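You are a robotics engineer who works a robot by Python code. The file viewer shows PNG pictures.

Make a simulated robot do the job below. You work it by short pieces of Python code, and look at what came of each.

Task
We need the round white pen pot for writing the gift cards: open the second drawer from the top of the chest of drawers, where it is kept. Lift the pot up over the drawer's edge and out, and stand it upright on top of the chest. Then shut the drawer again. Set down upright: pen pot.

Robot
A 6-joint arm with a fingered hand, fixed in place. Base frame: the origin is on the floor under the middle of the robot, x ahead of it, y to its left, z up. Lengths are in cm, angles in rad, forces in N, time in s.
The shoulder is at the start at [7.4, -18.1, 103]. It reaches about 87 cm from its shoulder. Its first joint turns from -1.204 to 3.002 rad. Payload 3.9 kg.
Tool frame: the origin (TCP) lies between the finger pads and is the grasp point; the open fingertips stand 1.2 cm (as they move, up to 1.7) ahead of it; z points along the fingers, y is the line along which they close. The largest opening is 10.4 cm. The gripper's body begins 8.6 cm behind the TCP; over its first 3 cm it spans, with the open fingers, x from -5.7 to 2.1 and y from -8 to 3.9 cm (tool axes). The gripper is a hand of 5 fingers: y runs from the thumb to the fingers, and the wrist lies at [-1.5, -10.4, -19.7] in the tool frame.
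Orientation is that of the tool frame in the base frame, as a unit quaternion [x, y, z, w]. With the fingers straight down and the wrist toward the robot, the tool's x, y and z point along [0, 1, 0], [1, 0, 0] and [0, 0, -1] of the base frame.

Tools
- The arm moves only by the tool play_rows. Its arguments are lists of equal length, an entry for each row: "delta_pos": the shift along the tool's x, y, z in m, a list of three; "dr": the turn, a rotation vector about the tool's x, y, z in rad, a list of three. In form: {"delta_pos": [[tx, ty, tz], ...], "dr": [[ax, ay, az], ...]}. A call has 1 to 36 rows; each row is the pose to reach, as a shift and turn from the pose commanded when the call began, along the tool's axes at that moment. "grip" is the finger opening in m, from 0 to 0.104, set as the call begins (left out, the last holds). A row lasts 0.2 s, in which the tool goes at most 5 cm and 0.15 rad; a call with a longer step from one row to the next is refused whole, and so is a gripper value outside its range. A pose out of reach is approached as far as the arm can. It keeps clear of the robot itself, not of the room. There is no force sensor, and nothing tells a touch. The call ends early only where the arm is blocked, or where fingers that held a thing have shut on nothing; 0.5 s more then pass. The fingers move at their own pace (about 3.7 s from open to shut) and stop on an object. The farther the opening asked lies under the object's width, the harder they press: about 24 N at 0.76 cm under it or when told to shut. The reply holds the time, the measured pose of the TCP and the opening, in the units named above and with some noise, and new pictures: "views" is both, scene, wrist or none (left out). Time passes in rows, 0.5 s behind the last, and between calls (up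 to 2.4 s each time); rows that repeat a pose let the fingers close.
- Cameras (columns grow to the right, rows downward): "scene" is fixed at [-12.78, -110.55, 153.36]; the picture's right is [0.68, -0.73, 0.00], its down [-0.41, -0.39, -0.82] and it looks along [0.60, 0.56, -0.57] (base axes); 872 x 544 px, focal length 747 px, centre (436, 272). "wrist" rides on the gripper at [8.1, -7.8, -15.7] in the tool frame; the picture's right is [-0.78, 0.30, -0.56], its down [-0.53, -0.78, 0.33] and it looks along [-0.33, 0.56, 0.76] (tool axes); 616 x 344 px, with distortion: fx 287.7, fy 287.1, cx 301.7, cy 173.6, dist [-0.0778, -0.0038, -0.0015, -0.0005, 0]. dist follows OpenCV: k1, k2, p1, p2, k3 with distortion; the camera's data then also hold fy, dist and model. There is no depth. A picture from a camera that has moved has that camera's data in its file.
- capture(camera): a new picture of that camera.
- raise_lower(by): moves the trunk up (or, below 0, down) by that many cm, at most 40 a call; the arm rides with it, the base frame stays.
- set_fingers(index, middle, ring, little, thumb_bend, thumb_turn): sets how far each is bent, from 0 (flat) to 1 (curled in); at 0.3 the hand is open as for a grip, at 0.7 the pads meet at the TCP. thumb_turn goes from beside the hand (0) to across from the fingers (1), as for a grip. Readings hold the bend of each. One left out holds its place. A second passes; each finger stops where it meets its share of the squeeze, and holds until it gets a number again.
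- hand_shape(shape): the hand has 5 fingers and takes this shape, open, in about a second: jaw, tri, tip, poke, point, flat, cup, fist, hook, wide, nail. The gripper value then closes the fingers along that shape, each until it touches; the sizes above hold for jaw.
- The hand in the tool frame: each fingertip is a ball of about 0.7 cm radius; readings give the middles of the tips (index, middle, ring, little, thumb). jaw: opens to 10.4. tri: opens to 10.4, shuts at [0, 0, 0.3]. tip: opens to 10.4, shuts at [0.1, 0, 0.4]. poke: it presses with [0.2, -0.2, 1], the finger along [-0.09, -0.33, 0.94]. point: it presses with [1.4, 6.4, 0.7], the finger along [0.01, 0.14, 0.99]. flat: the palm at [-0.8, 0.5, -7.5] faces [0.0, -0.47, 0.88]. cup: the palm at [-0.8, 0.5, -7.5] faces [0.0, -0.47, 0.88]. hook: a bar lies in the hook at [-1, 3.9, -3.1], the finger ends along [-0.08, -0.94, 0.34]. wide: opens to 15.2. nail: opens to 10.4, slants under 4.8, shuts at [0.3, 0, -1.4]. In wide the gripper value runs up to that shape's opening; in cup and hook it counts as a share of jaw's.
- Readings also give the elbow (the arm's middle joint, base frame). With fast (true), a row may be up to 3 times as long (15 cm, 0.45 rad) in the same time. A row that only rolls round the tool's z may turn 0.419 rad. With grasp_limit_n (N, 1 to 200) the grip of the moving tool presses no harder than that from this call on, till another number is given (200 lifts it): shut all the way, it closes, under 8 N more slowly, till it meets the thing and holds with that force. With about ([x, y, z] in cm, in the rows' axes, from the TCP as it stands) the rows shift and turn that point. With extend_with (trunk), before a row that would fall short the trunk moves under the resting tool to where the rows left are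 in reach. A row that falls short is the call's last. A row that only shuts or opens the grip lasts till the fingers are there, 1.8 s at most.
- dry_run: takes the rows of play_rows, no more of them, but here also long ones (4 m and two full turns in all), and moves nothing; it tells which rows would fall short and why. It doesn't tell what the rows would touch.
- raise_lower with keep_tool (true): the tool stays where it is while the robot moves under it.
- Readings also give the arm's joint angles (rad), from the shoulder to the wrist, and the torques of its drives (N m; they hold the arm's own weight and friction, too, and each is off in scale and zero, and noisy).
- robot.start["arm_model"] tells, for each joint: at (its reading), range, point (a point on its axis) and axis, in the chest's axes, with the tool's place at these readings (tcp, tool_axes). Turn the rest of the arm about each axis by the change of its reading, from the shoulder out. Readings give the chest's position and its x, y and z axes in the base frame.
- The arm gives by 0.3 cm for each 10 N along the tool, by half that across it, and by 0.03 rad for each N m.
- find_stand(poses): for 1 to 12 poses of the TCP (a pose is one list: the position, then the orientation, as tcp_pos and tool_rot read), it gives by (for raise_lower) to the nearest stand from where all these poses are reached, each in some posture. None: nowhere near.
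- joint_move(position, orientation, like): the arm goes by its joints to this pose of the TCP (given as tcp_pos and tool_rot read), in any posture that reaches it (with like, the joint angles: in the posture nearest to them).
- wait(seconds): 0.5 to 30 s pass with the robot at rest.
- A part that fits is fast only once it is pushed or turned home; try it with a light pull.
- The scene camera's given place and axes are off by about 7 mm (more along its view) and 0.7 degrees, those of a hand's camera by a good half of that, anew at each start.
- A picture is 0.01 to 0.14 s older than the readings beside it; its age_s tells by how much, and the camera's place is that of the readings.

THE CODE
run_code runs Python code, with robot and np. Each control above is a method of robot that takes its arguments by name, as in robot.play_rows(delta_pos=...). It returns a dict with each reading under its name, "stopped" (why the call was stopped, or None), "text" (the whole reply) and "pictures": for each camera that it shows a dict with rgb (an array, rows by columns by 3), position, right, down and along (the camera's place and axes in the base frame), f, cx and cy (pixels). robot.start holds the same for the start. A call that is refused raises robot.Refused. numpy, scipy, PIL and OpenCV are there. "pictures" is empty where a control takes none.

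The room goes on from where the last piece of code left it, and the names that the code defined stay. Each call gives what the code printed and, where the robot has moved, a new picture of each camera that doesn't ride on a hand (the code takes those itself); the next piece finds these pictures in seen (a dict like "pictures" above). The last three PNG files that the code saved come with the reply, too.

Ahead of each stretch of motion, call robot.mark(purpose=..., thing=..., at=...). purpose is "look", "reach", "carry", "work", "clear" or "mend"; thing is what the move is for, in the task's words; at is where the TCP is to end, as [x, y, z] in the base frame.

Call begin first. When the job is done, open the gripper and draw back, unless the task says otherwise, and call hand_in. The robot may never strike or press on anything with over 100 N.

Request:
begin()

```text
The code runs in /workdir/runs/start0.
time: 0.0
tcp_pos: [33.64, -28.54, 119.82]
tool_rot: [0.707, 0.707, 0.0, 0.0]
opening: 10.39
shape: jaw
bend: [0.3, 0.3, 0.3, 0.3, 0.3, 0.97]
fingertips: [[0.59, 5.75, 0.33], [-1.12, 5.9, 0.31], [-2.82, 5.94, 0.01], [-4.29, 5.69, -1.87], [-0.07, -5.9, 0.15]]
joint angles: [0.787, 2.498, 0.0, 1.791, -0.672, 1.292, -3.005]
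joint torques: [0.88, 7.42, 0.49, -5.8, 0.65, -0.66, -0.01]
elbow: [-3.71, -37.64, 127.01]
trunk travel left (down, up): [-15.0, 30.7]
chest position: [3.64, -0.21, 103.93]
chest axes: [[0.9697, 0.0008, -0.2443], [0.0, 1.0, 0.0031], [0.2443, -0.0031, 0.9697]]
at 0 s; pictures: scene
```

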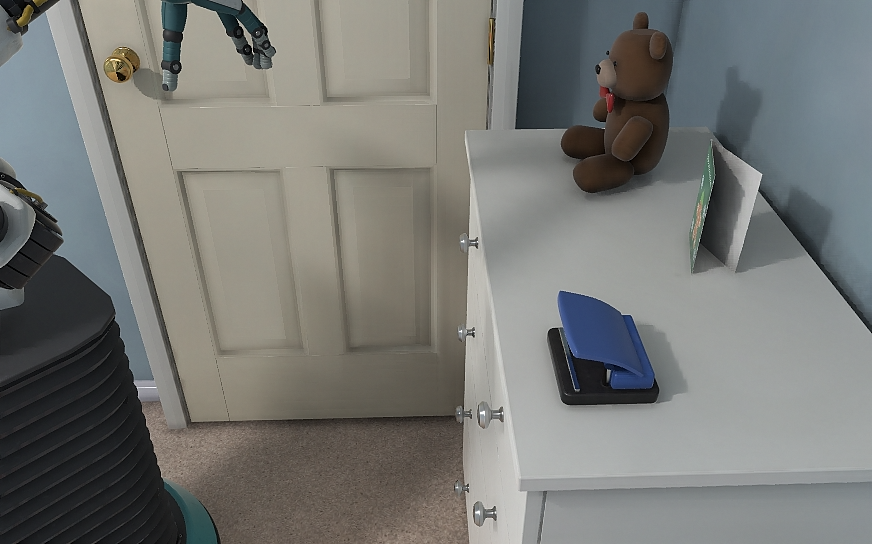

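```python
from PIL import Image
import json
print({k:v for k,v in robot.start.items() if k not in ('pictures','text')})
for c in ['scene','wrist']:
    r=robot.capture(camera=c)
    p=r['pictures'][c]
    print({k:v for k,v in p.items() if k!='rgb'})
    im=Image.fromarray(p['rgb']); im.resize((im.width*2,im.height*2),Image.LANCZOS).save(c+'0.png')
    globals()[c+'0']=p
```

```text
{'stopped': None, 'time': 0.0, 'tcp_pos': [33.64, -28.54, 119.82], 'tool_rot': [0.707, 0.707, 0.0, 0.0], 'opening': 10.39, 'shape': 'jaw', 'bend': [0.3, 0.3, 0.3, 0.3, 0.3, 0.97], 'fingertips': [[0.59, 5.75, 0.33], [-1.12, 5.9, 0.31], [-2.82, 5.94, 0.01], [-4.29, 5.69, -1.87], [-0.07, -5.9, 0.15]], 'joint angles': [0.787, 2.498, 0.0, 1.791, -0.672, 1.292, -3.005], 'joint torques': [0.88, 7.42, 0.49, -5.8, 0.65, -0.66, -0.01], 'elbow': [-3.71, -37.64, 127.01], 'trunk travel left (down, up)': [-15.0, 30.7], 'chest position': [3.64, -0.21, 103.93], 'chest axes': [[0.9697, 0.0008, -0.2443], [0.0, 1.0, 0.0031], [0.2443, -0.0031, 0.9697]], 'arm_model': {'at': [0.78627, 2.49739, 0.0, 1.79123, -0.6723, 1.29085, -3.00528], 'range': [[-1.15192, 2.96706], [-0.40143, 2.56563], [0.0, 0.0], [0.03491, 2.51327], [-2.86234, 2.86234], [-2.00713, 2.00713], [-3.00197, 3.00197]], 'point': [[3.88, -10.84, 0.12], [3.88, -17.81, 0.14], [-1.75, -23.75, 5.76], [-12.77, -37.61, 21.0], [-6.08, -38.07, 28.61], [10.14, -29.22, 39.62], [14.43, -29.24, 36.17]], 'axis': [[-0.0008, -1.0, 0.003], [-0.7058, -0.0016, -0.7084], [0.0, 0.0, 0.0], [-0.4248, 0.8011, 0.4215], [0.8127, 0.1324, 0.5674], [-0.0841, 0.9903, -0.1107], [0.7787, -0.004, -0.6274]], 'slides': [False, False, False, False, False, False, False], 'tcp': [25.09, -27.82, 23.04], 'tool_axes': [[0.0012, 1.0, -0.0049], [0.9697, 0.0, 0.2443], [0.2443, -0.005, -0.9697]]}}
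{'position': array([ -12.78, -110.55,  153.36]), 'right': array([ 0.6837, -0.7298,  0.    ]), 'down': array([-0.4138, -0.3876, -0.8237]), 'along': array([ 0.6011,  0.5632, -0.567 ]), 'f': 747.3, 'cx': 436.0, 'cy': 272.0, 'age_s': 0.052}
{'position': array([ 25.92, -20.66, 135.48]), 'right': array([ 0.2961, -0.7769,  0.5556]), 'down': array([-0.7775, -0.5339, -0.3324]), 'along': array([ 0.5549, -0.3335, -0.7621]), 'f': 287.7, 'cx': 301.7, 'cy': 173.6, 'fy': 287.1, 'dist': array([-0.0778, -0.0038, -0.0015, -0.0005,  0.    ]), 'model': 'radial', 'age_s': 0.028}
at 0 s; pictures: scene0.png, wrist0.png
```

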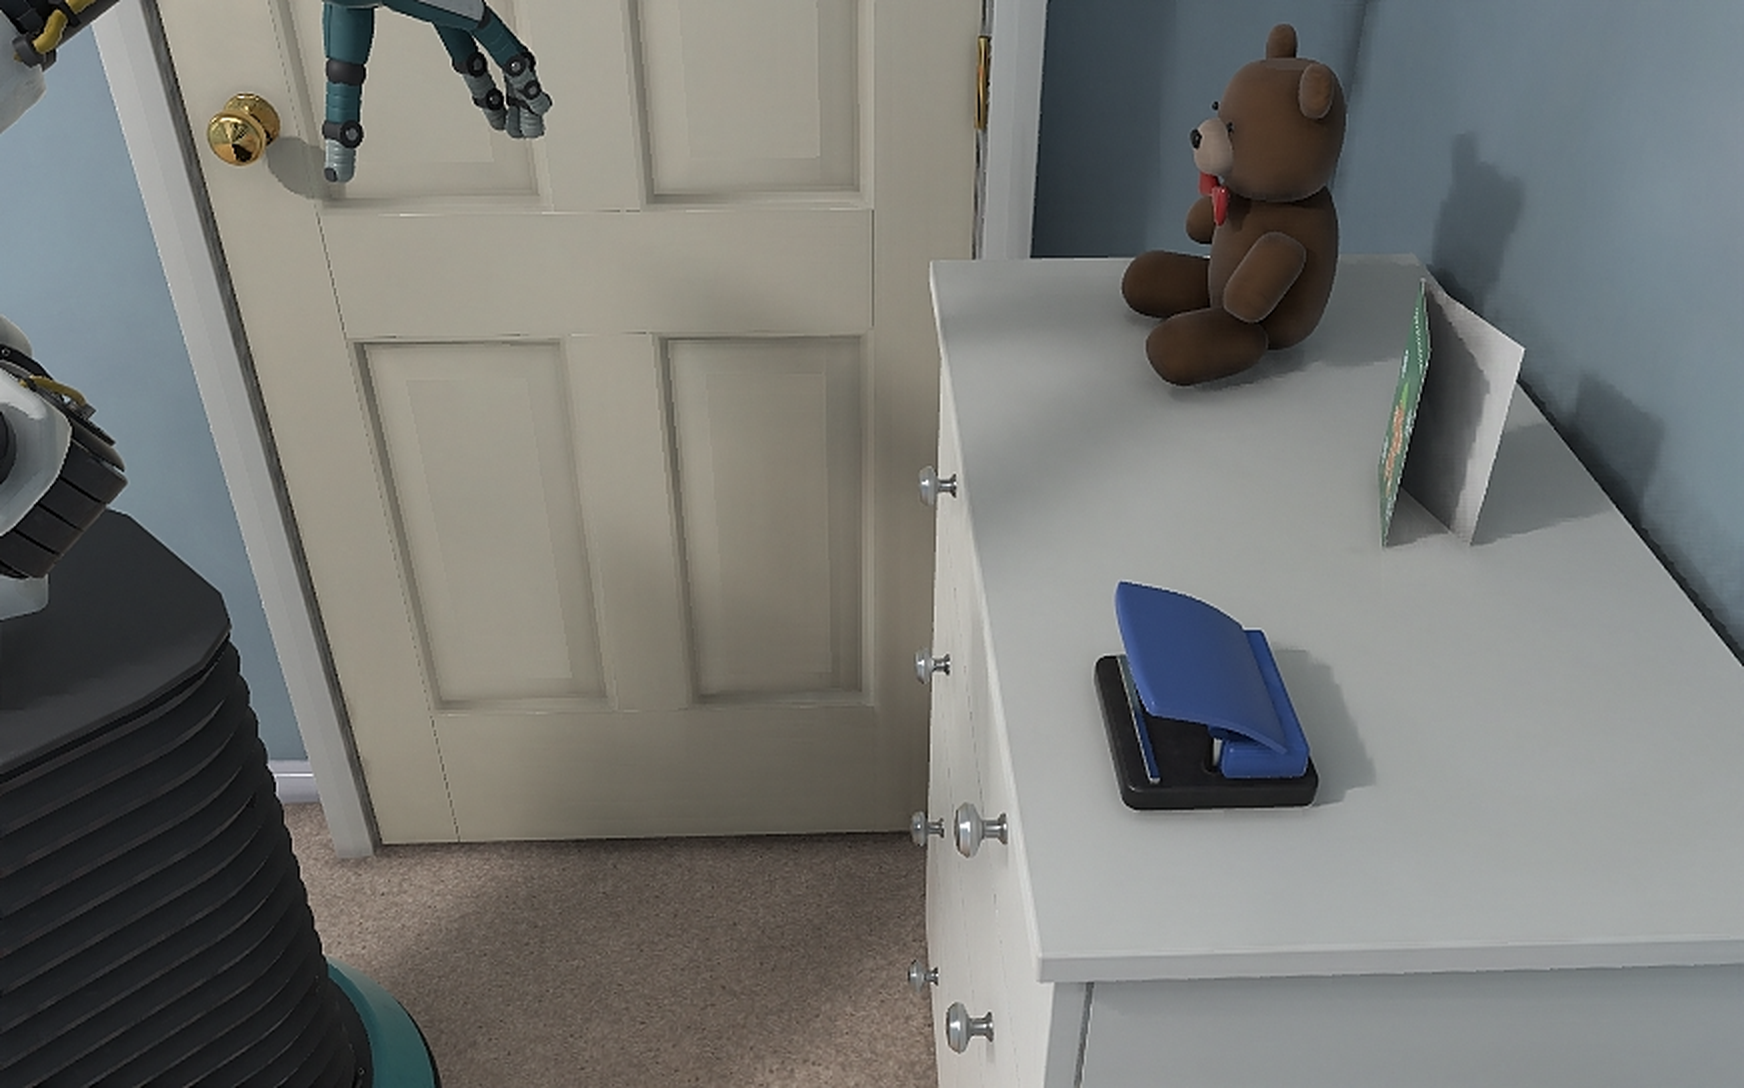

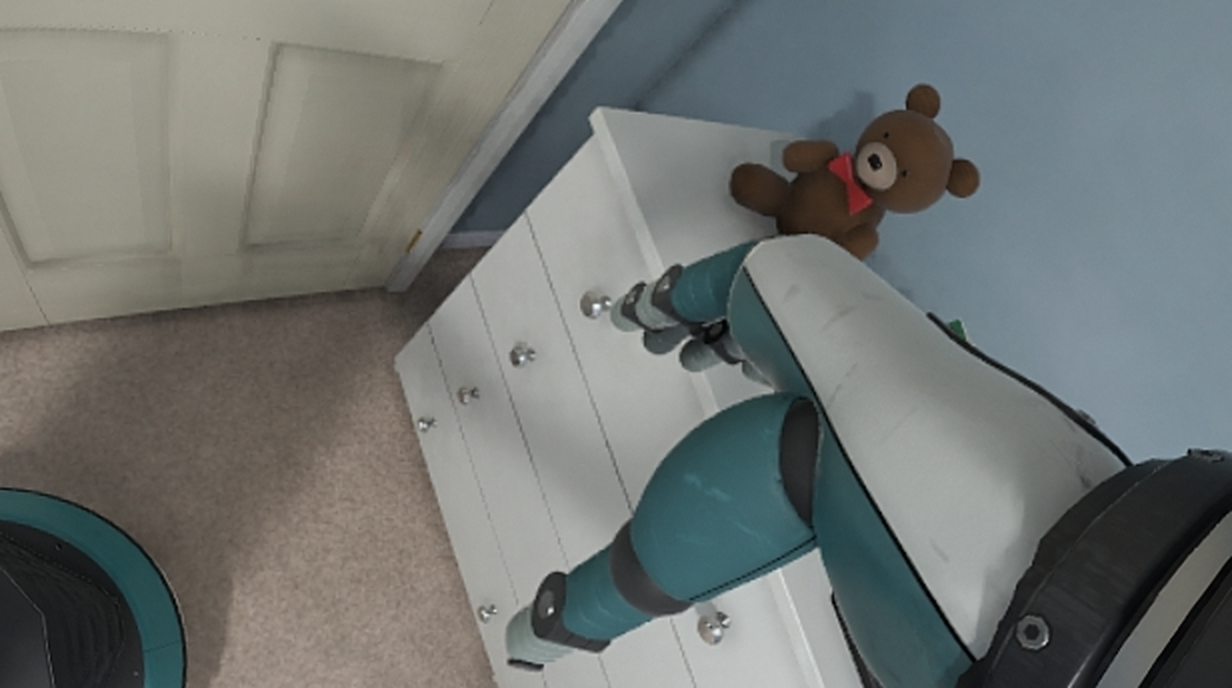

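```python
import cv2
from scipy.spatial.transform import Rotation as Rot
np.set_printoptions(precision=3,suppress=True)
def ray(p,u,v):
    if 'dist' in p:
        K=np.array([[p['f'],0,p['cx']],[0,p['fy'],p['cy']],[0,0,1]])
        x,y=cv2.undistortPointsIter(np.array([[[u,v]]],float),K,np.array(p['dist']),None,None,(3,50,1e-9))[0,0]
    else:
        x,y=(u-p['cx'])/p['f'],(v-p['cy'])/p['f']
    d=np.array(p['right'])*x+np.array(p['down'])*y+np.array(p['along'])
    return np.array(p['position'],float),d/np.linalg.norm(d)
def proj(p,P):
    d=np.array(P,float)-p['position']
    x,y,z=d@p['right'],d@p['down'],d@p['along']
    x/=z;y/=z
    if 'dist' in p:
        k1,k2,p1,p2,k3=p['dist'];r2=x*x+y*y
        s=1+k1*r2+k2*r2*r2+k3*r2**3
        x,y=x*s+2*p1*x*y+p2*(r2+2*x*x),y*s+p1*(r2+2*y*y)+2*p2*x*y
        return np.array([p['f']*x+p['cx'],p['fy']*y+p['cy']])
    return np.array([p['f']*x+p['cx'],p['f']*y+p['cy']])
def tri(rs):
    A=np.zeros((3,3));b=np.zeros(3)
    for o,d in rs:
        M=np.eye(3)-np.outer(d,d);A+=M;b+=M@o
    P=np.linalg.solve(A,b)
    return P,[np.linalg.norm(np.cross(P-o,d)) for o,d in rs]
def onz(p,u,v,z):
    o,d=ray(p,u,v);return o+d*(z-o[2])/d[2]
def crop(p,box,s,name):
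    im=Image.fromarray(p['rgb']).crop(box); im.resize((im.width*s,im.height*s),Image.BICUBIC).save(name)
pairs={'f1':((929,485),(594,304)),'f2':((925,665),(520,354)),'f3':((920,828),(466,395)),'f4':((916,975),(425,424)),'n1':((967,829),(712,628)),'corner':((931,261),(597,107)),'nose':((1196,139),(875,161))}
for k,(a,b) in pairs.items():
    print(k,tri([ray(scene0,a[0]/2,a[1]/2),ray(wrist0,b[0]/2,b[1]/2)]))
crop(scene0,(430,210,550,544),4,'a.png')
crop(wrist0,(180,30,400,344),4,'b.png')
```

```text
f1 (array([ 68.553, -40.196,  84.639]), [np.float64(0.9249430574664531), np.float64(0.9249430574664614)])
f2 (array([ 68.856, -39.966,  64.764]), [np.float64(0.8491942099341107), np.float64(0.8491942099341094)])
f3 (array([ 68.434, -40.047,  43.937]), [np.float64(0.9530383283082395), np.float64(0.9530383283082196)])
f4 (array([ 68.426, -39.939,  21.458]), [np.float64(0.9799529972495447), np.float64(0.9799529972495624)])
n1 (array([ 40.486, -68.195,  84.099]), [np.float64(0.6973147685536453), np.float64(0.6973147685536474)])
corner (array([ 83.319, -27.149,  96.061]), [np.float64(1.2082798494032483), np.float64(1.208279849403244)])
nose (array([ 84.214, -52.877, 113.436]), [np.float64(1.1274844060398688), np.float64(1.127484406039846)])
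at 0 s; pictures: a.png, b.png
```

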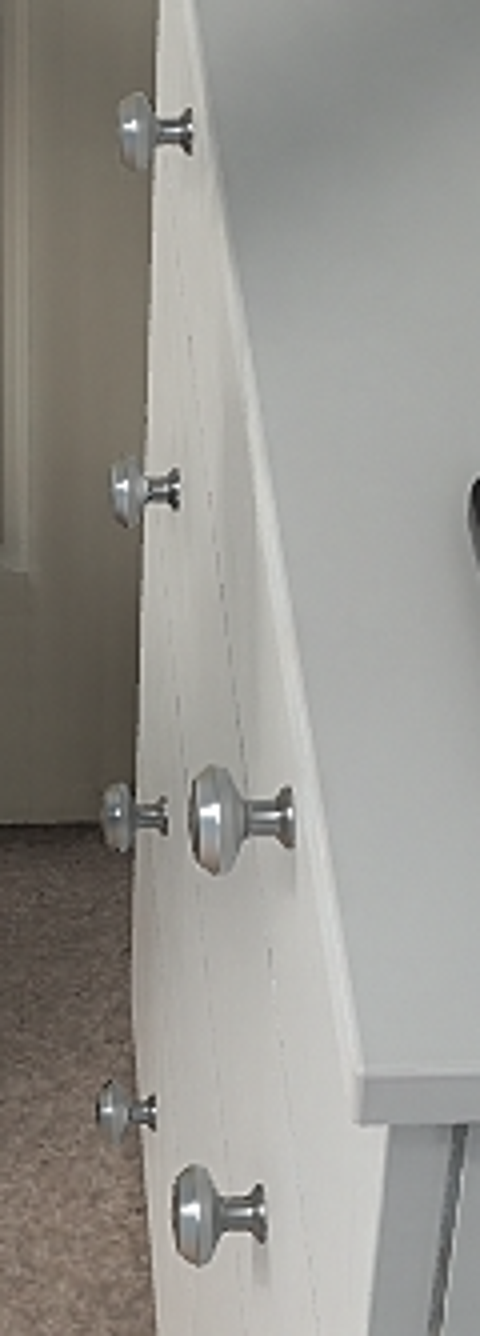

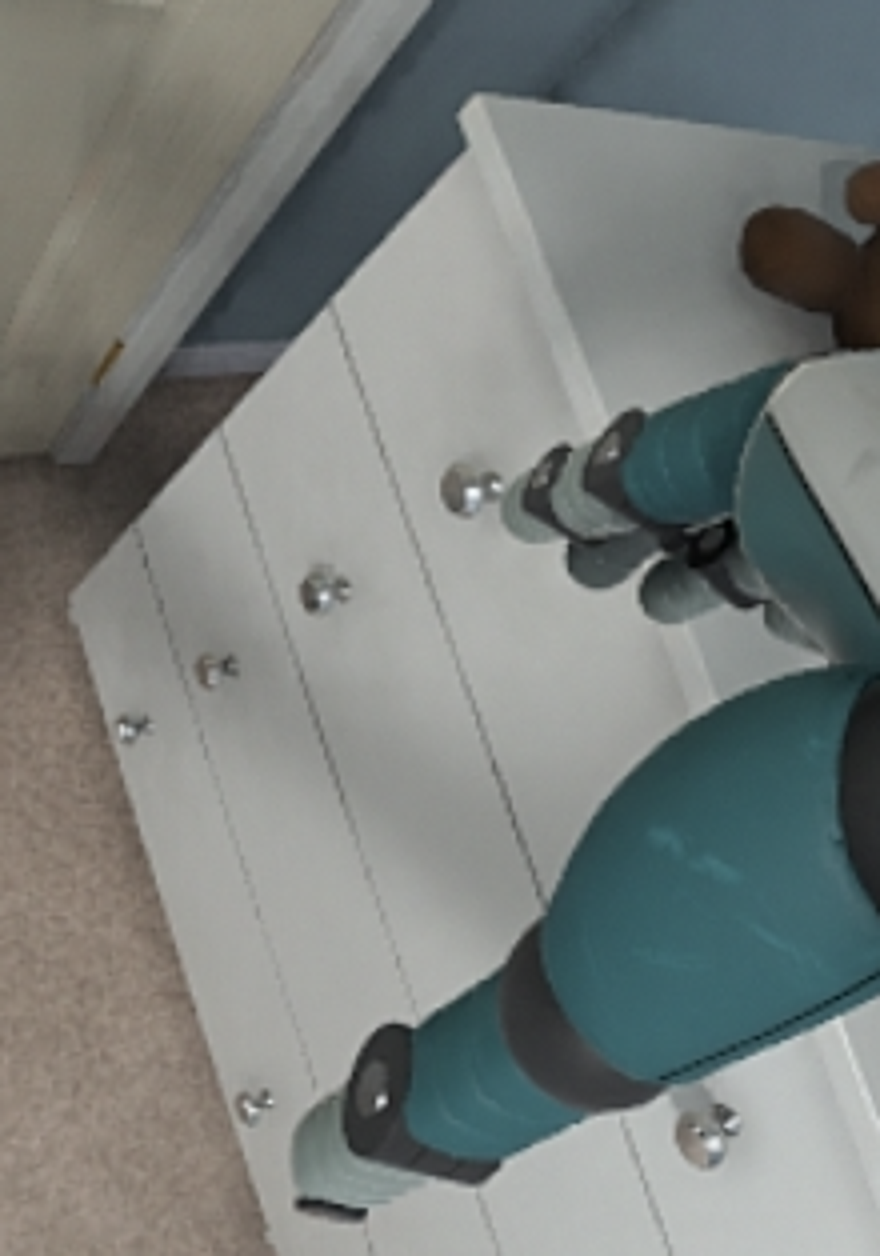

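```python
from PIL import ImageDraw
st=robot.start
def TR(r): return np.array(r['tcp_pos'],float),Rot.from_quat(r['tool_rot']).as_matrix()
def tips(r):
    p,R=TR(r);return np.array(r['fingertips'])@R.T+p
def overlay(p,pts,box,s,name,rad=None):
    im=Image.fromarray(p['rgb']).crop(box); im=im.resize((im.width*s,im.height*s),Image.BICUBIC)
    d=ImageDraw.Draw(im)
    for P in pts:
        u,v=proj(p,P); z=(np.array(P)-p['position'])@p['along']
        r=3 if rad is None else rad*p['f']/z*s
        u=(u-box[0])*s;v=(v-box[1])*s
        d.ellipse([u-r,v-r,u+r,v+r],outline=(255,0,0))
    im.save(name)
overlay(scene0,tips(st),(140,0,300,110),8,'a.png',0.7)
overlay(wrist0,tips(st),(220,100,440,344),4,'b.png',0.7)
print(st['text'])
```

```text
time: 0.0
tcp_pos: [33.64, -28.54, 119.82]
tool_rot: [0.707, 0.707, 0.0, 0.0]
opening: 10.39
shape: jaw
bend: [0.3, 0.3, 0.3, 0.3, 0.3, 0.97]
fingertips: [[0.59, 5.75, 0.33], [-1.12, 5.9, 0.31], [-2.82, 5.94, 0.01], [-4.29, 5.69, -1.87], [-0.07, -5.9, 0.15]]
joint angles: [0.787, 2.498, 0.0, 1.791, -0.672, 1.292, -3.005]
joint torques: [0.88, 7.42, 0.49, -5.8, 0.65, -0.66, -0.01]
elbow: [-3.71, -37.64, 127.01]
trunk travel left (down, up): [-15.0, 30.7]
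chest position: [3.64, -0.21, 103.93]
chest axes: [[0.9697, 0.0008, -0.2443], [0.0, 1.0, 0.0031], [0.2443, -0.0031, 0.9697]]
at 0 s; pictures: a.png, b.png
```

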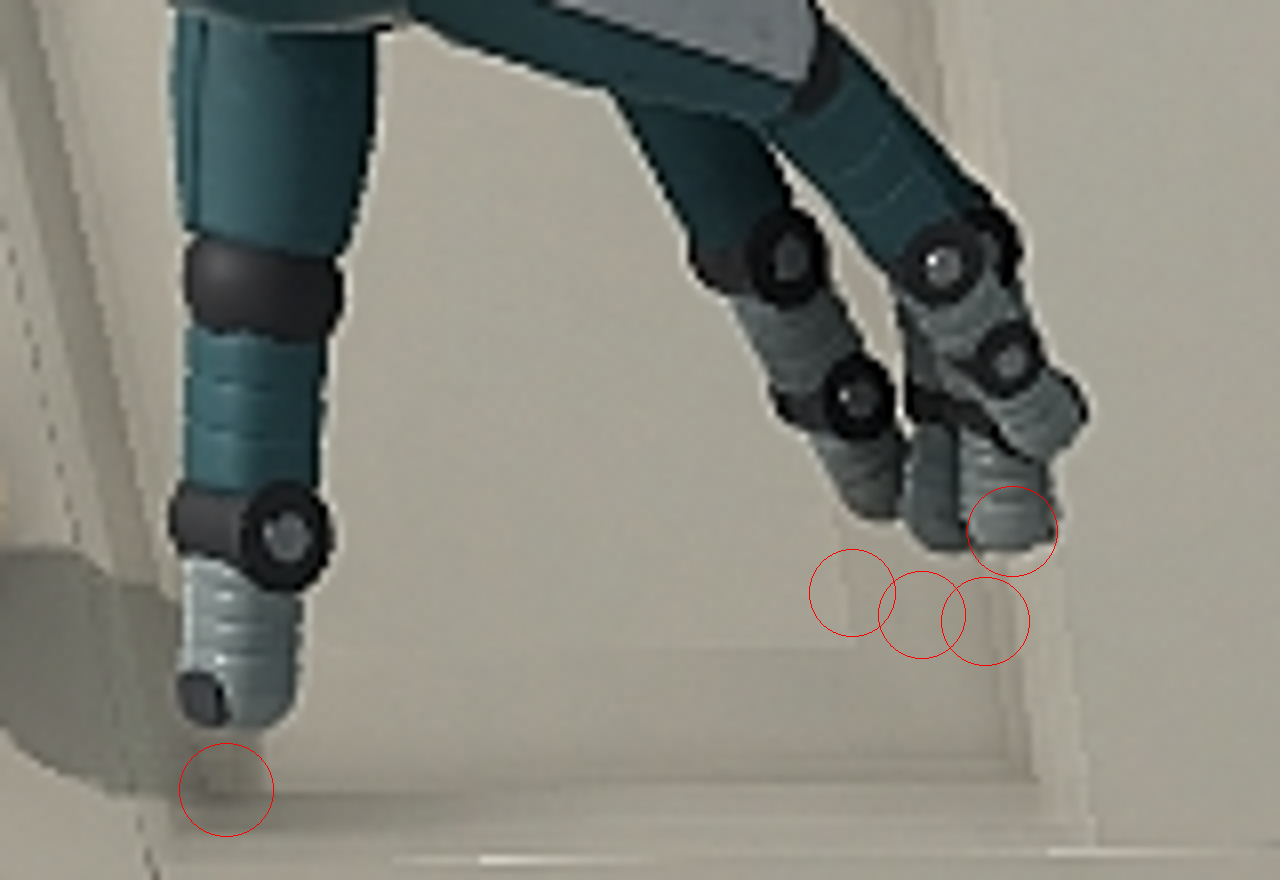

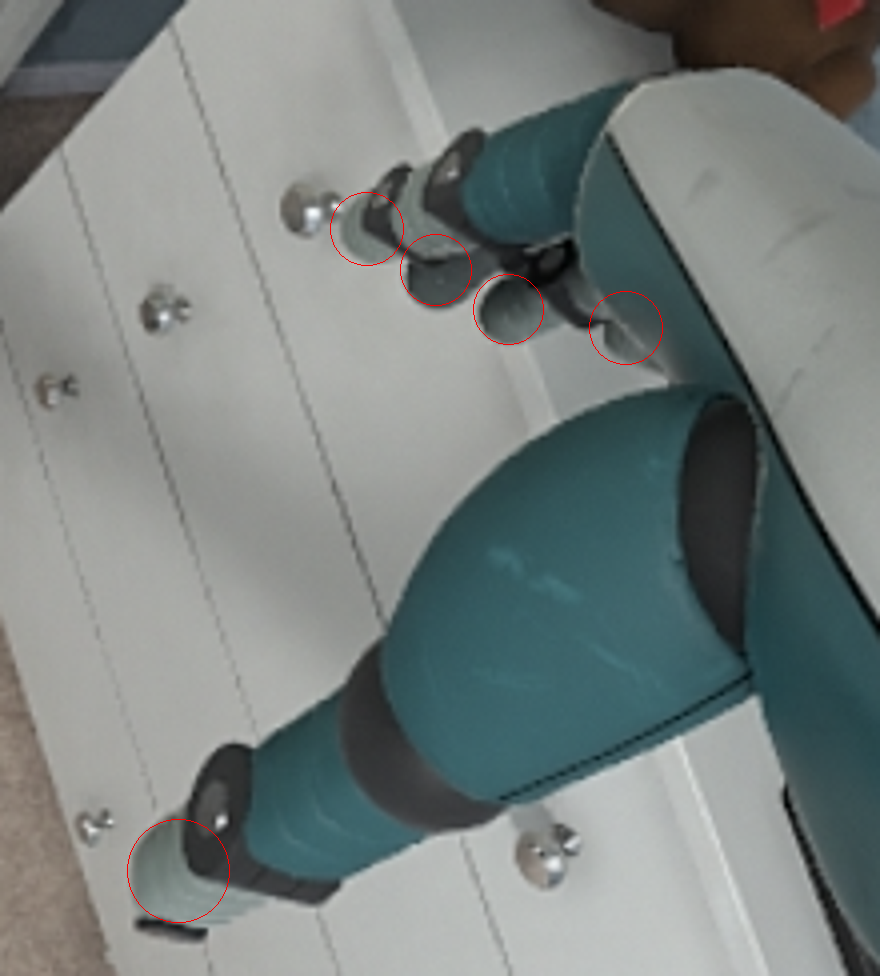

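```python
from scipy.optimize import least_squares
def adj(p,x):
    # x: translation (cam axes, cm), rotation (cam axes, rad)
    q=dict(p);M=np.array([p['right'],p['down'],p['along']]).T
    q['position']=np.array(p['position'])+M@x[:3]
    M2=M@Rot.from_rotvec(x[3:6]).as_matrix()
    q['right'],q['down'],q['along']=M2.T
    return q
names=['yaw','nk','nf','sf','sn','z1','z2','z3','z4','zt','nt','nb','sa','sb','th']
x0=np.array([np.pi/4,77,79.6,20,-20,84.5,64.5,44,22,96,78.5,122,40,-40,1.8])
def model(g):
    g=dict(zip(names,g));S=np.array([np.cos(g['yaw']),np.sin(g['yaw']),0]);N=np.array([S[1],-S[0],0]);Z=np.array([0,0,1.])
    W=lambda s,n,z:S*s+N*n+Z*z
    m={}
    for i in '1234':
        for a in 'fn':
            m[a+i]=W(g['s'+a],g['nk'],g['z'+i]);m[a+i+'b']=W(g['s'+a],g['nf'],g['z'+i])
    m['A']=W(g['sa'],g['nt'],g['zt']);m['Al']=W(g['sa'],g['nt'],g['zt']-g['th'])
    m['B']=W(g['sb'],g['nt'],g['zt']);m['Bl']=W(g['sb'],g['nt'],g['zt']-g['th']);m['C']=W(g['sa'],g['nb'],g['zt'])
    return m
c4=lambda u,v:(430+u/4,210+v/4); w4=lambda u,v:(180+u/4,30+v/4)
obs=[]
for k,uv in dict(f1=(134,131),f2=(126,489),f3=(117,817),f4=(111,1111),n1=(212,819),n2=(193,1213),f1b=(191,131),f2b=(179,488),f3b=(166,816),f4b=(156,1111),n1b=(294,817),n2b=(266,1212)).items(): obs.append(('s',scene0,k,c4(*uv),0.6))
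for k,uv in dict(A=(931,261),B=(1039,958),Bl=(1039,981),C=(1417,254)).items(): obs.append(('s',scene0,k,(uv[0]/2,uv[1]/2),0.8))
for k,uv in dict(f1=(467,489),f2=(320,589),f3=(211,671),f4=(128,730),n1=(701,1139),n4=(251,1107),A=(477,95),Al=(459,113)).items(): obs.append(('w',wrist0,k,w4(*uv),0.6))
for P,uv in zip(tips(st),[(868,477),(945,508),(1008,508),(1042,412),(243,680)]): obs.append(('s',scene0,P,(140+uv[0]/8,uv[1]/8),1.2))
for P,uv in zip(tips(st)[[0,1,2]],[(375,230),(440,274),(512,310)]): obs.append(('w',wrist0,P,(220+uv[0]/4,100+uv[1]/4),2.0))
def BA(obs):
    def res(x):
        m=model(x[12:]);r=list(x[:3]/np.array([.5,.5,.9]))+list(x[3:6]/0.009)+list(x[6:9]/0.3)+list(x[9:12]/0.005)
        for c,p,k,uv,sg in obs:
            q=adj(p,x[:6] if c=='s' else x[6:12])
            r+=list((proj(q,m[k] if isinstance(k,str) else k)-uv)/sg)
        return np.array(r)
    s=least_squares(res,np.r_[np.zeros(12),x0])
    sd=np.sqrt(np.diag(np.linalg.inv(s.jac.T@s.jac)))
    print('cost',s.cost,'cams',s.x[:12]);print({n:(round(a,3),round(b,2)) for n,a,b in zip(names,s.x[12:].tolist(),sd[12:].tolist())});print(s.fun[12:])
    return s.x
X=BA(obs)
```

```text
cost 8.491691066800817 cams [-0.347  0.485  0.509 -0.012 -0.002  0.001 -0.112  0.003 -0.042  0.001
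  0.001 -0.003]
{'yaw': (0.788, 0.0), 'nk': (76.747, 0.23), 'nf': (79.282, 0.24), 'sf': (19.884, 0.4), 'sn': (-20.328, 0.33), 'z1': (83.067, 0.36), 'z2': (63.222, 0.55), 'z3': (41.572, 0.75), 'z4': (18.569, 0.98), 'zt': (94.654, 0.33), 'nt': (78.199, 0.24), 'nb': (123.311, 0.57), 'sa': (39.68, 0.51), 'sb': (-40.011, 0.42), 'th': (1.769, 0.13)}
[-0.371 -0.086 -0.494 -0.223  0.079  0.066 -0.27   0.371  0.634  0.189
  0.424  0.188  0.527 -0.573  0.047 -0.325  0.428 -0.055  0.079 -0.173
 -0.394  0.164 -0.408 -0.266  0.059  0.618  0.566 -0.204 -0.859  0.246
  0.003  0.202 -1.243  0.145 -0.444  1.745 -0.089 -0.092  0.705 -0.388
  0.561 -0.399 -0.116 -0.298  0.057 -0.589  0.624 -0.071  0.52   0.448
 -0.134 -0.534 -0.071  0.121 -0.715  0.503  0.152 -0.245 -0.355  0.046
  0.076 -0.221  0.119  0.163]
at 0 s; pictures: none, as the robot has not moved
```

```python
G=dict(zip(names,X[12:]))
S=np.array([np.cos(G['yaw']),np.sin(G['yaw']),0]);N=np.array([S[1],-S[0],0]);Z=np.array([0,0,1.])
W=lambda s,n,z:S*s+N*n+Z*z
C=lambda P:np.array(P)@np.array([S,N,Z]).T
am=st['arm_model'];AT=np.array(am['at']);RG=np.array(am['range']);PT=np.array(am['point']);AX=np.array(am['axis'])
def chest(r): return np.array(r['chest position']),np.array(r['chest axes']).T
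def fk(q,ch):
    R=np.eye(3);t=np.zeros(3);pts=[]
    for i in range(7):
        pts.append(R@PT[i]+t)
        if i==2: continue
        Ri=Rot.from_rotvec(AX[i]/np.linalg.norm(AX[i])*(q[i]-AT[i])).as_matrix()
        t=t+R@(PT[i]-Ri@PT[i]);R=R@Ri
    p=R@np.array(am['tcp'])+t;Rt=R@np.array(am['tool_axes']).T
    return ch[1]@p+ch[0],ch[1]@Rt,np.array(pts)@ch[1].T+ch[0]
ch0=chest(st);q0=np.array(st['joint angles'])
print(fk(q0,ch0))
idx=[0,1,3,4,5,6]
def ik(p,R,ch,qi):
    def f(x):
        q=np.zeros(7);q[idx]=x
        a,b,_=fk(q,ch)
        return np.r_[a-p,20*Rot.from_matrix(b@R.T).as_rotvec()]
    s=least_squares(f,np.clip(np.array(qi)[idx],RG[idx,0]+1e-3,RG[idx,1]-1e-3),bounds=(RG[idx,0],RG[idx,1]),max_nfev=60)
    q=np.zeros(7);q[idx]=s.x
    return q,np.linalg.norm(s.fun)
rng=np.random.default_rng(0)
def ikall(p,R,ch,n=14):
    out=[]
    for k in range(n):
        q,e=ik(p,R,ch,rng.uniform(RG[:,0],RG[:,1]))
        if e<0.05 and not any(np.abs(q-o).max()<0.05 for o in out): out.append(q)
    return out
def Rknob(tilt,roll,yaw=0):
    # z inward, tilted down; roll 0: x up (index on top)
    n=Rot.from_rotvec(Z*np.radians(yaw)).apply(N)
    z=n*np.cos(np.radians(tilt))-Z*np.sin(np.radians(tilt));x=n*np.sin(np.radians(tilt))+Z*np.cos(np.radians(tilt))
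    R=np.array([x,np.cross(z,x),z]).T
    return R@Rot.from_rotvec([0,0,np.radians(roll)]).as_matrix()
import time;t0=time.time()
for s_ in (G['sf'],G['sn']):
  for tilt in (15,35):
    for n_ in (77,45):
        R=Rknob(tilt,0)
        print(round(s_),tilt,n_)
        for q in ikall(W(s_,n_,63.2),R,ch0,8):
            P=fk(q,ch0)[2];print('   ',q,'elbow',C(P[3]),'wrist',C(P[5]))
print(time.time()-t0)
```

```text
(array([ 33.562, -28.08 , 120.078]), array([[ 0.001,  1.   , -0.   ],
       [ 1.   , -0.001, -0.002],
       [-0.002, -0.   , -1.   ]]), array([[  7.432, -11.047, 103.065],
       [  7.437, -18.017, 103.063],
       [  3.343, -23.974, 109.87 ],
       [ -3.637, -37.879, 127.299],
       [  4.704, -38.358, 133.051],
       [ 23.12 , -29.534, 139.806],
       [ 26.436, -29.543, 135.412]]))
20 15 77
20 15 45
20 35 77
    [ 1.401  0.086  0.     0.037  2.017  1.286 -0.114] elbow [12.591 42.224 92.486] wrist [30.322 59.981 73.289]
    [ 1.086  0.096  0.     0.677  2.108  1.441 -0.408] elbow [ 8.932 39.037 83.313] wrist [30.322 59.98  73.288]
20 35 45
-20 15 77
-20 15 45
    [-0.687  0.535  0.     2.279  2.158  1.726  0.165] elbow [-34.37   14.934  83.7  ] wrist [-9.89  25.557 66.861]
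    [-0.658  0.246  0.     1.9   -1.231 -1.432 -2.735] elbow [-29.725   7.102  80.843] wrist [-9.882 25.561 66.855]
-20 35 77
    [ 0.081  0.756  0.     1.384 -0.363 -1.282  2.936] elbow [-24.326  33.292  78.819] wrist [-9.882 59.986 73.285]
-20 35 45
    [-0.704  0.981  0.     2.386  2.815  1.941  0.229] elbow [-36.362  27.984  89.907] wrist [-9.89  27.983 73.291]
1.4107606410980225
at 0 s; pictures: none, as the robot has not moved
```

```python
def margin(q): return np.min(np.minimum(q-RG[:,0],RG[:,1]-q)[idx])
res=[];t0=time.time()
for s_ in (G['sf'],G['sn']):
  for tilt in (10,25,40):
    for roll in (-90,-60,-30,0,30,60,90):
      for yaw in (-20,0,20):
        R=Rknob(tilt,roll,yaw)
        for q in ikall(W(s_,77,63.2),R,ch0,6):
            qs=[q];nmin=77
            for n_ in np.arange(74,40,-3):
                q2,e=ik(W(s_,n_,63.2),R,ch0,qs[-1])
                if e>0.05 or np.abs(q2-qs[-1]).max()>0.6:break
                qs.append(q2);nmin=n_
            res.append((round(s_),tilt,roll,yaw,nmin,min(margin(a) for a in qs[:11]),qs))
  print(time.time()-t0)
for r in res:
    if r[4]<=47: print(r[:5],round(r[5],2),r[6][0],r[6][10])
```

```text
10.952575445175171
22.600924730300903
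(20, 10, -90, 20, np.int64(44)) 0.08 [ 0.789  0.145  0.     0.45   0.43   1.072 -0.268] [-0.058 -0.323  0.     1.521  0.176  0.931 -0.535]
(20, 10, 60, 20, np.int64(47)) 0.02 [0.696 0.312 0.    1.278 2.813 1.12  0.138] [-0.019 -0.386  0.     2.133  2.238  1.132 -0.023]
(20, 25, -90, 0, np.int64(41)) 0.14 [ 0.69   0.195  0.     0.622 -2.162 -0.911  2.454] [-0.026 -0.261  0.     1.446 -2.403 -1.002  2.213]
(20, 25, -90, 20, np.int64(41)) 0.13 [ 0.558  0.361  0.     0.823 -2.48  -0.623  2.868] [-0.145 -0.064  0.     1.618 -2.515 -0.697  2.482]
(20, 25, -60, 0, np.int64(47)) 0.05 [ 0.901  0.102  0.     0.27  -1.967 -1.193  2.825] [ 0.102 -0.351  0.     1.285 -2.234 -1.29   2.523]
(20, 25, -60, 20, np.int64(41)) 0.12 [ 0.622  0.23   0.     0.73  -2.083 -0.791  2.885] [-0.078 -0.231  0.     1.515 -2.33  -0.902  2.668]
(20, 25, -30, 20, np.int64(47)) 0.02 [ 0.694  0.125  0.     0.711 -1.691 -0.915  2.941] [-0.011 -0.377  0.     1.482 -2.091 -1.029  2.834]
(20, 25, 60, 0, np.int64(47)) 0.01 [1.008 0.234 0.    0.911 2.733 1.44  0.3  ] [ 0.261 -0.389  0.     2.     2.147  1.674  0.116]
(20, 40, -90, 0, np.int64(47)) 0.04 [ 0.625  0.173  0.     0.885 -1.685 -0.701  1.974] [-0.069 -0.359  0.     1.624 -2.122 -0.782  1.896]
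(20, 40, -90, 20, np.int64(44)) 0.19 [ 0.478  0.409  0.     1.4    2.297  0.387 -1.904] [-0.217 -0.215  0.     2.159  1.855  0.355 -2.059]
(20, 40, -90, 20, np.int64(41)) 0.25 [ 0.51   0.357  0.     1.01  -1.918 -0.317  2.313] [-0.178 -0.151  0.     1.769 -2.092 -0.436  2.008]
(20, 40, -60, 20, np.int64(47)) 0.06 [ 0.582  0.2    0.     0.953 -1.555 -0.629  2.27 ] [-0.11  -0.337  0.     1.68  -2.018 -0.705  2.222]
(-20, 10, -90, -20, np.int64(41)) 0.47 [ 0.18   0.606  0.     1.081  1.459  1.226 -0.778] [-0.561  0.269  0.     1.847  1.206  1.538 -0.937]
(-20, 10, -90, -20, np.int64(41)) 0.17 [ 0.253  0.63   0.     0.58  -1.846 -1.264  2.831] [-0.525  0.369  0.     1.428 -1.825 -1.652  2.573]
(-20, 10, -60, -20, np.int64(41)) 0.31 [ 0.306  0.572  0.     1.043  1.675  1.368 -0.497] [-0.462  0.244  0.     1.89   1.405  1.693 -0.632]
(-20, 10, -60, 0, np.int64(41)) 0.49 [ 0.109  0.658  0.     1.139  1.578  1.166 -0.232] [-0.617  0.323  0.     1.873  1.312  1.511 -0.355]
(-20, 10, -60, 20, np.int64(41)) 0.44 [0.064 0.695 0.    0.984 1.217 1.034 0.255] [-0.717  0.431  0.     1.772  1.151  1.412 -0.032]
(-20, 10, -60, 20, np.int64(41)) 0.19 [ 0.151  0.768  0.     0.504 -2.139 -1.137 -2.419] [-0.679  0.541  0.     1.36  -1.913 -1.537 -2.814]
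(-20, 10, -30, 0, np.int64(41)) 0.09 [ 0.153  0.62   0.     0.86  -1.376 -1.127 -2.825] [-0.57   0.315  0.     1.607 -1.531 -1.532 -2.866]
(-20, 10, -30, 0, np.int64(41)) 0.4 [ 0.102  0.717  0.     1.304  2.03   1.241 -0.103] [-0.608  0.358  0.     2.039  1.655  1.58  -0.118]
(-20, 10, -30, 20, np.int64(41)) 0.4 [-0.01   0.759  0.     0.853 -1.632 -0.927 -2.431] [-0.725  0.478  0.     1.559 -1.672 -1.395 -2.587]
(-20, 10, -30, 20, np.int64(41)) 0.39 [-0.07   0.813  0.     1.316  1.875  0.992  0.202] [-0.765  0.47   0.     1.992  1.533  1.384  0.151]
(-20, 10, 0, -20, np.int64(41)) 0.16 [ 0.411  0.514  0.     0.857 -0.941 -1.374 -2.811] [-0.37   0.198  0.     1.765 -1.158 -1.743 -2.784]
(-20, 10, 0, 0, np.int64(41)) 0.27 [0.083 0.838 0.    1.426 2.508 1.299 0.125] [-0.631  0.527  0.     2.206  2.101  1.703  0.215]
(-20, 10, 0, 0, np.int64(41)) 0.24 [ 0.115  0.629  0.     1.105 -0.933 -1.119 -2.761] [-0.6    0.284  0.     1.818 -1.257 -1.45  -2.649]
(-20, 10, 0, 20, np.int64(41)) 0.35 [-0.117  0.79   0.     1.14  -1.08  -0.815 -2.475] [-0.805  0.473  0.     1.785 -1.383 -1.246 -2.39 ]
(-20, 10, 0, 20, np.int64(41)) 0.31 [-0.154  0.991  0.     1.482  2.471  1.002  0.338] [-0.841  0.662  0.     2.19   2.001  1.452  0.417]
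(-20, 10, 30, -20, np.int64(41)) 0.28 [ 0.344  0.578  0.     1.12  -0.55  -1.388 -2.592] [-0.425  0.238  0.     1.987 -0.869 -1.696 -2.455]
(-20, 10, 30, 0, np.int64(41)) 0.4 [ 0.042  0.718  0.     1.344 -0.469 -1.127 -2.597] [-0.681  0.342  0.     2.038 -0.937 -1.37  -2.379]
(-20, 10, 30, 20, np.int64(41)) 0.22 [-0.235  0.909  0.     1.378 -0.517 -0.758 -2.412] [-0.935  0.59   0.     1.995 -1.058 -1.129 -2.112]
(-20, 10, 60, -20, np.int64(41)) 0.32 [ 0.201  0.719  0.     1.374 -0.147 -1.324 -2.235] [-0.576  0.385  0.     2.194 -0.573 -1.567 -1.978]
(-20, 25, -90, -20, np.int64(41)) 0.48 [ 0.039  0.705  0.     0.981 -1.465 -1.048  2.52 ] [-0.662  0.4    0.     1.681 -1.635 -1.471  2.437]
(-20, 25, -90, 0, np.int64(41)) 0.3 [-0.169  0.88   0.     1.386  1.728  0.947 -0.666] [-0.855  0.527  0.     2.035  1.382  1.333 -0.788]
(-20, 25, -90, 0, np.int64(41)) 0.0 [-0.104  0.854  0.     0.924 -1.775 -0.921  3.001] [-0.813  0.586  0.     1.611 -1.776 -1.404  2.744]
(-20, 25, -90, 20, np.int64(41)) 0.21 [-0.13   0.847  0.     1.099  1.058  0.862  0.009] [-0.939  0.65   0.     1.877  1.137  1.292 -0.44 ]
(-20, 25, -60, -20, np.int64(41)) 0.28 [ 0.143  0.73   0.     1.367  2.122  1.347 -0.802] [-0.575  0.365  0.     2.133  1.716  1.675 -0.823]
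(-20, 25, -60, -20, np.int64(41)) 0.29 [ 0.189  0.604  0.     0.946 -1.258 -1.206  2.715] [-0.537  0.289  0.     1.708 -1.471 -1.588  2.701]
(-20, 25, -60, 20, np.int64(41)) 0.24 [-0.208  0.925  0.     1.36   1.752  0.876 -0.125] [-0.91   0.615  0.     2.024  1.459  1.326 -0.263]
(-20, 25, -60, 20, np.int64(41)) 0.0 [-0.139  0.898  0.     0.899 -1.805 -0.848 -2.711] [-0.865  0.644  0.     1.595 -1.739 -1.362 -3.002]
(-20, 25, -30, -20, np.int64(44)) 0.05 [ 0.307  0.557  0.     0.971 -0.985 -1.339  2.915] [-0.446  0.232  0.     1.803 -1.236 -1.693  2.955]
(-20, 25, -30, -20, np.int64(41)) 0.05 [ 0.269  0.735  0.     1.329  2.373  1.509 -0.513] [-0.48   0.459  0.     2.197  2.038  1.932 -0.485]
(-20, 25, -30, 0, np.int64(41)) 0.28 [-0.006  0.898  0.     1.485  2.457  1.257 -0.367] [-0.709  0.563  0.     2.233  2.007  1.66  -0.307]
(-20, 25, -30, 20, np.int64(41)) 0.24 [-0.227  1.04   0.     1.501  2.349  0.972 -0.089] [-0.911  0.712  0.     2.192  1.888  1.446 -0.065]
(-20, 25, -30, 20, np.int64(41)) 0.14 [-0.183  0.864  0.     1.125 -1.226 -0.792 -2.841] [-0.87   0.565  0.     1.776 -1.457 -1.282 -2.844]
(-20, 25, 30, -20, np.int64(41)) 0.12 [ 0.374  0.648  0.     1.217 -0.262 -1.528 -2.843] [-0.435  0.364  0.     2.157 -0.542 -1.863 -2.602]
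(-20, 40, -90, -20, np.int64(41)) 0.37 [-0.083  0.802  0.     1.236 -1.027 -0.942  2.224] [-0.782  0.478  0.     1.906 -1.367 -1.358  2.295]
(-20, 40, -90, 0, np.int64(41)) 0.17 [-0.29   0.999  0.     1.157 -1.372 -0.721  2.774] [-0.985  0.73   0.     1.825 -1.51  -1.287  2.628]
(-20, 40, -60, -20, np.int64(41)) 0.47 [ 0.104  0.678  0.     1.203 -0.873 -1.177  2.376] [-0.62   0.336  0.     1.934 -1.221 -1.518  2.482]
(-20, 40, -60, 0, np.int64(41)) 0.25 [-0.161  0.857  0.     1.26  -0.962 -0.886  2.654] [-0.855  0.54   0.     1.912 -1.319 -1.326  2.753]
(-20, 40, -60, 0, np.int64(41)) 0.21 [-0.196  1.098  0.     1.568  2.562  1.087 -0.734] [-0.892  0.806  0.     2.305  2.072  1.606 -0.667]
(-20, 40, -60, 20, np.int64(41)) 0.05 [-0.4    1.21   0.     1.522  2.267  0.827 -0.349] [-1.103  0.978  0.     2.223  1.879  1.458 -0.405]
(-20, 40, -30, -20, np.int64(41)) 0.26 [ 0.274  0.622  0.     1.168 -0.668 -1.391  2.593] [-0.486  0.291  0.     2.003 -0.987 -1.721  2.713]
(-20, 40, -30, 0, np.int64(41)) 0.13 [-0.024  0.78   0.     1.348 -0.61  -1.11   2.674] [-0.747  0.431  0.     2.038 -1.049 -1.43   2.87 ]
at 0 s; pictures: none, as the robot has not moved
```

```python
def Rdown(yaw,lean=0):
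    # fingers down; tool y along N turned by yaw (toward +S); lean>0 swings fingers forward
    y=Rot.from_rotvec(Z*np.radians(yaw)).apply(N);z=-Z
    return np.array([np.cross(y,z),y,z]).T@Rot.from_rotvec([-np.radians(lean),0,0]).as_matrix()
for P in [(-15,60,63),(0,60,63),(15,60,63),(0,62,103),(0,86,103)]:
    for yaw in (0,45,90):
        print(P,yaw)
        for q in ikall(W(*P),Rdown(yaw),ch0,16): print('    ',q,C(fk(q,ch0)[2][3]))
Rk=Rknob(10,0,0)
for qi in ([0.115,0.629,0,1.105,-0.933,-1.119,-2.761],[0.083,0.838,0,1.426,2.508,1.299,0.125]):
    qk,e=ik(W(G['sn'],68,64.5),Rk,ch0,qi);print(qk,e)
    for t in np.linspace(0,1,11):
        p,R,P=fk(q0+(qk-q0)*t,ch0);print('  ',C(p),C(P[5]),C(P[3]))
```

```text
(-15, 60, 63) 0
(-15, 60, 63) 45
(-15, 60, 63) 90
(0, 60, 63) 0
     [-0.799  2.432  0.     1.959 -2.604  0.734 -0.511] [ -6.434  49.639 113.088]
     [-0.019  0.674  0.     2.089  0.081 -1.417  1.103] [-24.914  29.806  77.327]
     [-0.787  1.897  0.     2.117  0.217 -0.963  2.396] [-22.257  47.63  105.922]
(0, 60, 63) 45
(0, 60, 63) 90
     [-0.178  1.404  0.     1.851  1.76  -0.679 -0.781] [-30.331  41.337  96.834]
     [-0.043  1.185  0.     1.426 -1.261  0.92   1.889] [-29.744  39.118  90.257]
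     [-0.699  1.729  0.     1.607 -0.135  0.424  1.219] [-26.486  45.265 103.685]
(15, 60, 63) 0
     [ 0.435  0.06   0.     1.784 -0.382 -1.496  0.721] [-2.489 25.858 71.172]
(15, 60, 63) 45
     [ 0.341  0.362  0.     1.917  0.316 -1.347  0.121] [-11.653  30.427  72.526]
     [-0.909  2.379  0.     1.757 -0.435 -0.386  2.797] [ -7.441  50.477 109.987]
(15, 60, 63) 90
     [-0.907  2.46   0.     1.789  1.52   0.381  0.205] [ -4.888  50.198 110.745]
     [ 0.493  0.706  0.     1.36  -1.932  1.273  2.159] [-16.355  39.54   79.365]
     [ 0.456  0.574  0.     1.754  0.997 -1.417 -0.639] [-14.105  36.829  76.495]
(0, 62, 103) 0
     [ 0.477  2.136  0.     1.797 -1.514  1.317 -2.126] [-28.149  36.89  120.996]
     [ 0.548  2.04   0.     2.221  1.486 -1.421  1.411] [-29.576  37.665 118.255]
(0, 62, 103) 45
(0, 62, 103) 90
     [ 1.12   1.32   0.     1.774  1.856 -1.867 -0.298] [-24.452  46.424 100.092]
     [ 0.476  2.05   0.     1.698  2.482 -1.236 -0.709] [-28.742  38.288 118.618]
(0, 86, 103) 0
     [-0.457  2.37   0.     0.632 -0.694  0.996 -2.923] [-11.468  46.75  119.215]
     [ 1.759  0.584  0.     0.765 -0.095 -1.653  0.172] [ -0.888  50.512 104.462]
     [-0.397  2.51   0.     0.996  2.287 -0.854  0.61 ] [ -8.392  44.818 122.636]
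(0, 86, 103) 45
(0, 86, 103) 90
[-0.185  0.63   0.     1.49  -0.882 -1.339 -2.769] 1.7132496275153704e-12
   [  3.767  43.597 120.078] [ -4.629  37.221 139.806] [-29.417  24.14  127.299]
   [  8.977  49.437 119.619] [ -4.806  43.826 136.319] [-29.704  30.332 124.513]
   [ 13.009  55.256 119.012] [ -4.87   50.    131.385] [-29.67   35.642 120.447]
   [ 15.305  61.416 117.698] [ -4.925  55.353 125.07 ] [-29.449  39.75  115.306]
   [ 15.514  67.881 114.972] [ -5.073  59.52  117.546] [-29.157  42.407 109.376]
   [ 13.485  74.126 110.221] [ -5.398  62.188 109.083] [-28.872  43.451 103.005]
   [  9.273  79.204 103.174] [ -5.952  63.119 100.036] [-28.632  42.817  96.576]
   [ 3.161 81.96  94.078] [-6.742 62.17  90.817] [-28.428  40.545  90.479]
   [-4.334 81.34  83.741] [-7.729 59.31  81.863] [-28.206  36.775  85.076]
   [-12.469  76.694  73.407] [-8.821 54.625 73.609] [-27.877  31.737  80.677]
   [-20.328  68.     64.5  ] [-9.882 48.316 66.447] [-27.32   25.737  77.516]
[-0.211  0.92   0.     1.781  2.568  1.566  0.22 ] 8.077893706896142e-12
   [  3.767  43.597 120.078] [ -4.629  37.221 139.806] [-29.417  24.14  127.299]
   [  8.551  38.777 120.519] [ -4.705  42.961 138.046] [-29.41   29.695 125.161]
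   [ 10.458  36.906 124.727] [ -5.144  49.374 134.803] [-29.238  34.58  121.971]
   [  9.827  39.895 129.792] [ -5.811  55.889 129.571] [-29.017  38.559 117.866]
   [  7.325  47.538 132.514] [ -6.6    61.654 122.16 ] [-28.844  41.441 113.042]
   [  3.602  57.871 130.601] [ -7.441  65.742 112.811] [-28.793  43.085 107.742]
   [ -0.874  68.127 123.29 ] [ -8.274  67.382 102.192] [-28.904  43.411 102.239]
   [ -5.811  75.707 111.253] [-9.024 66.168 91.274] [-29.181  42.404  96.82 ]
   [-10.966  78.745  96.086] [-9.599 62.171 81.123] [-29.593  40.112  91.766]
   [-15.994  76.235  79.797] [-9.907 55.928 72.656] [-30.075  36.65   87.333]
   [-20.328  68.     64.5  ] [-9.89  48.312 66.453] [-30.532  32.185  83.738]
at 0 s; pictures: none, as the robot has not moved
```

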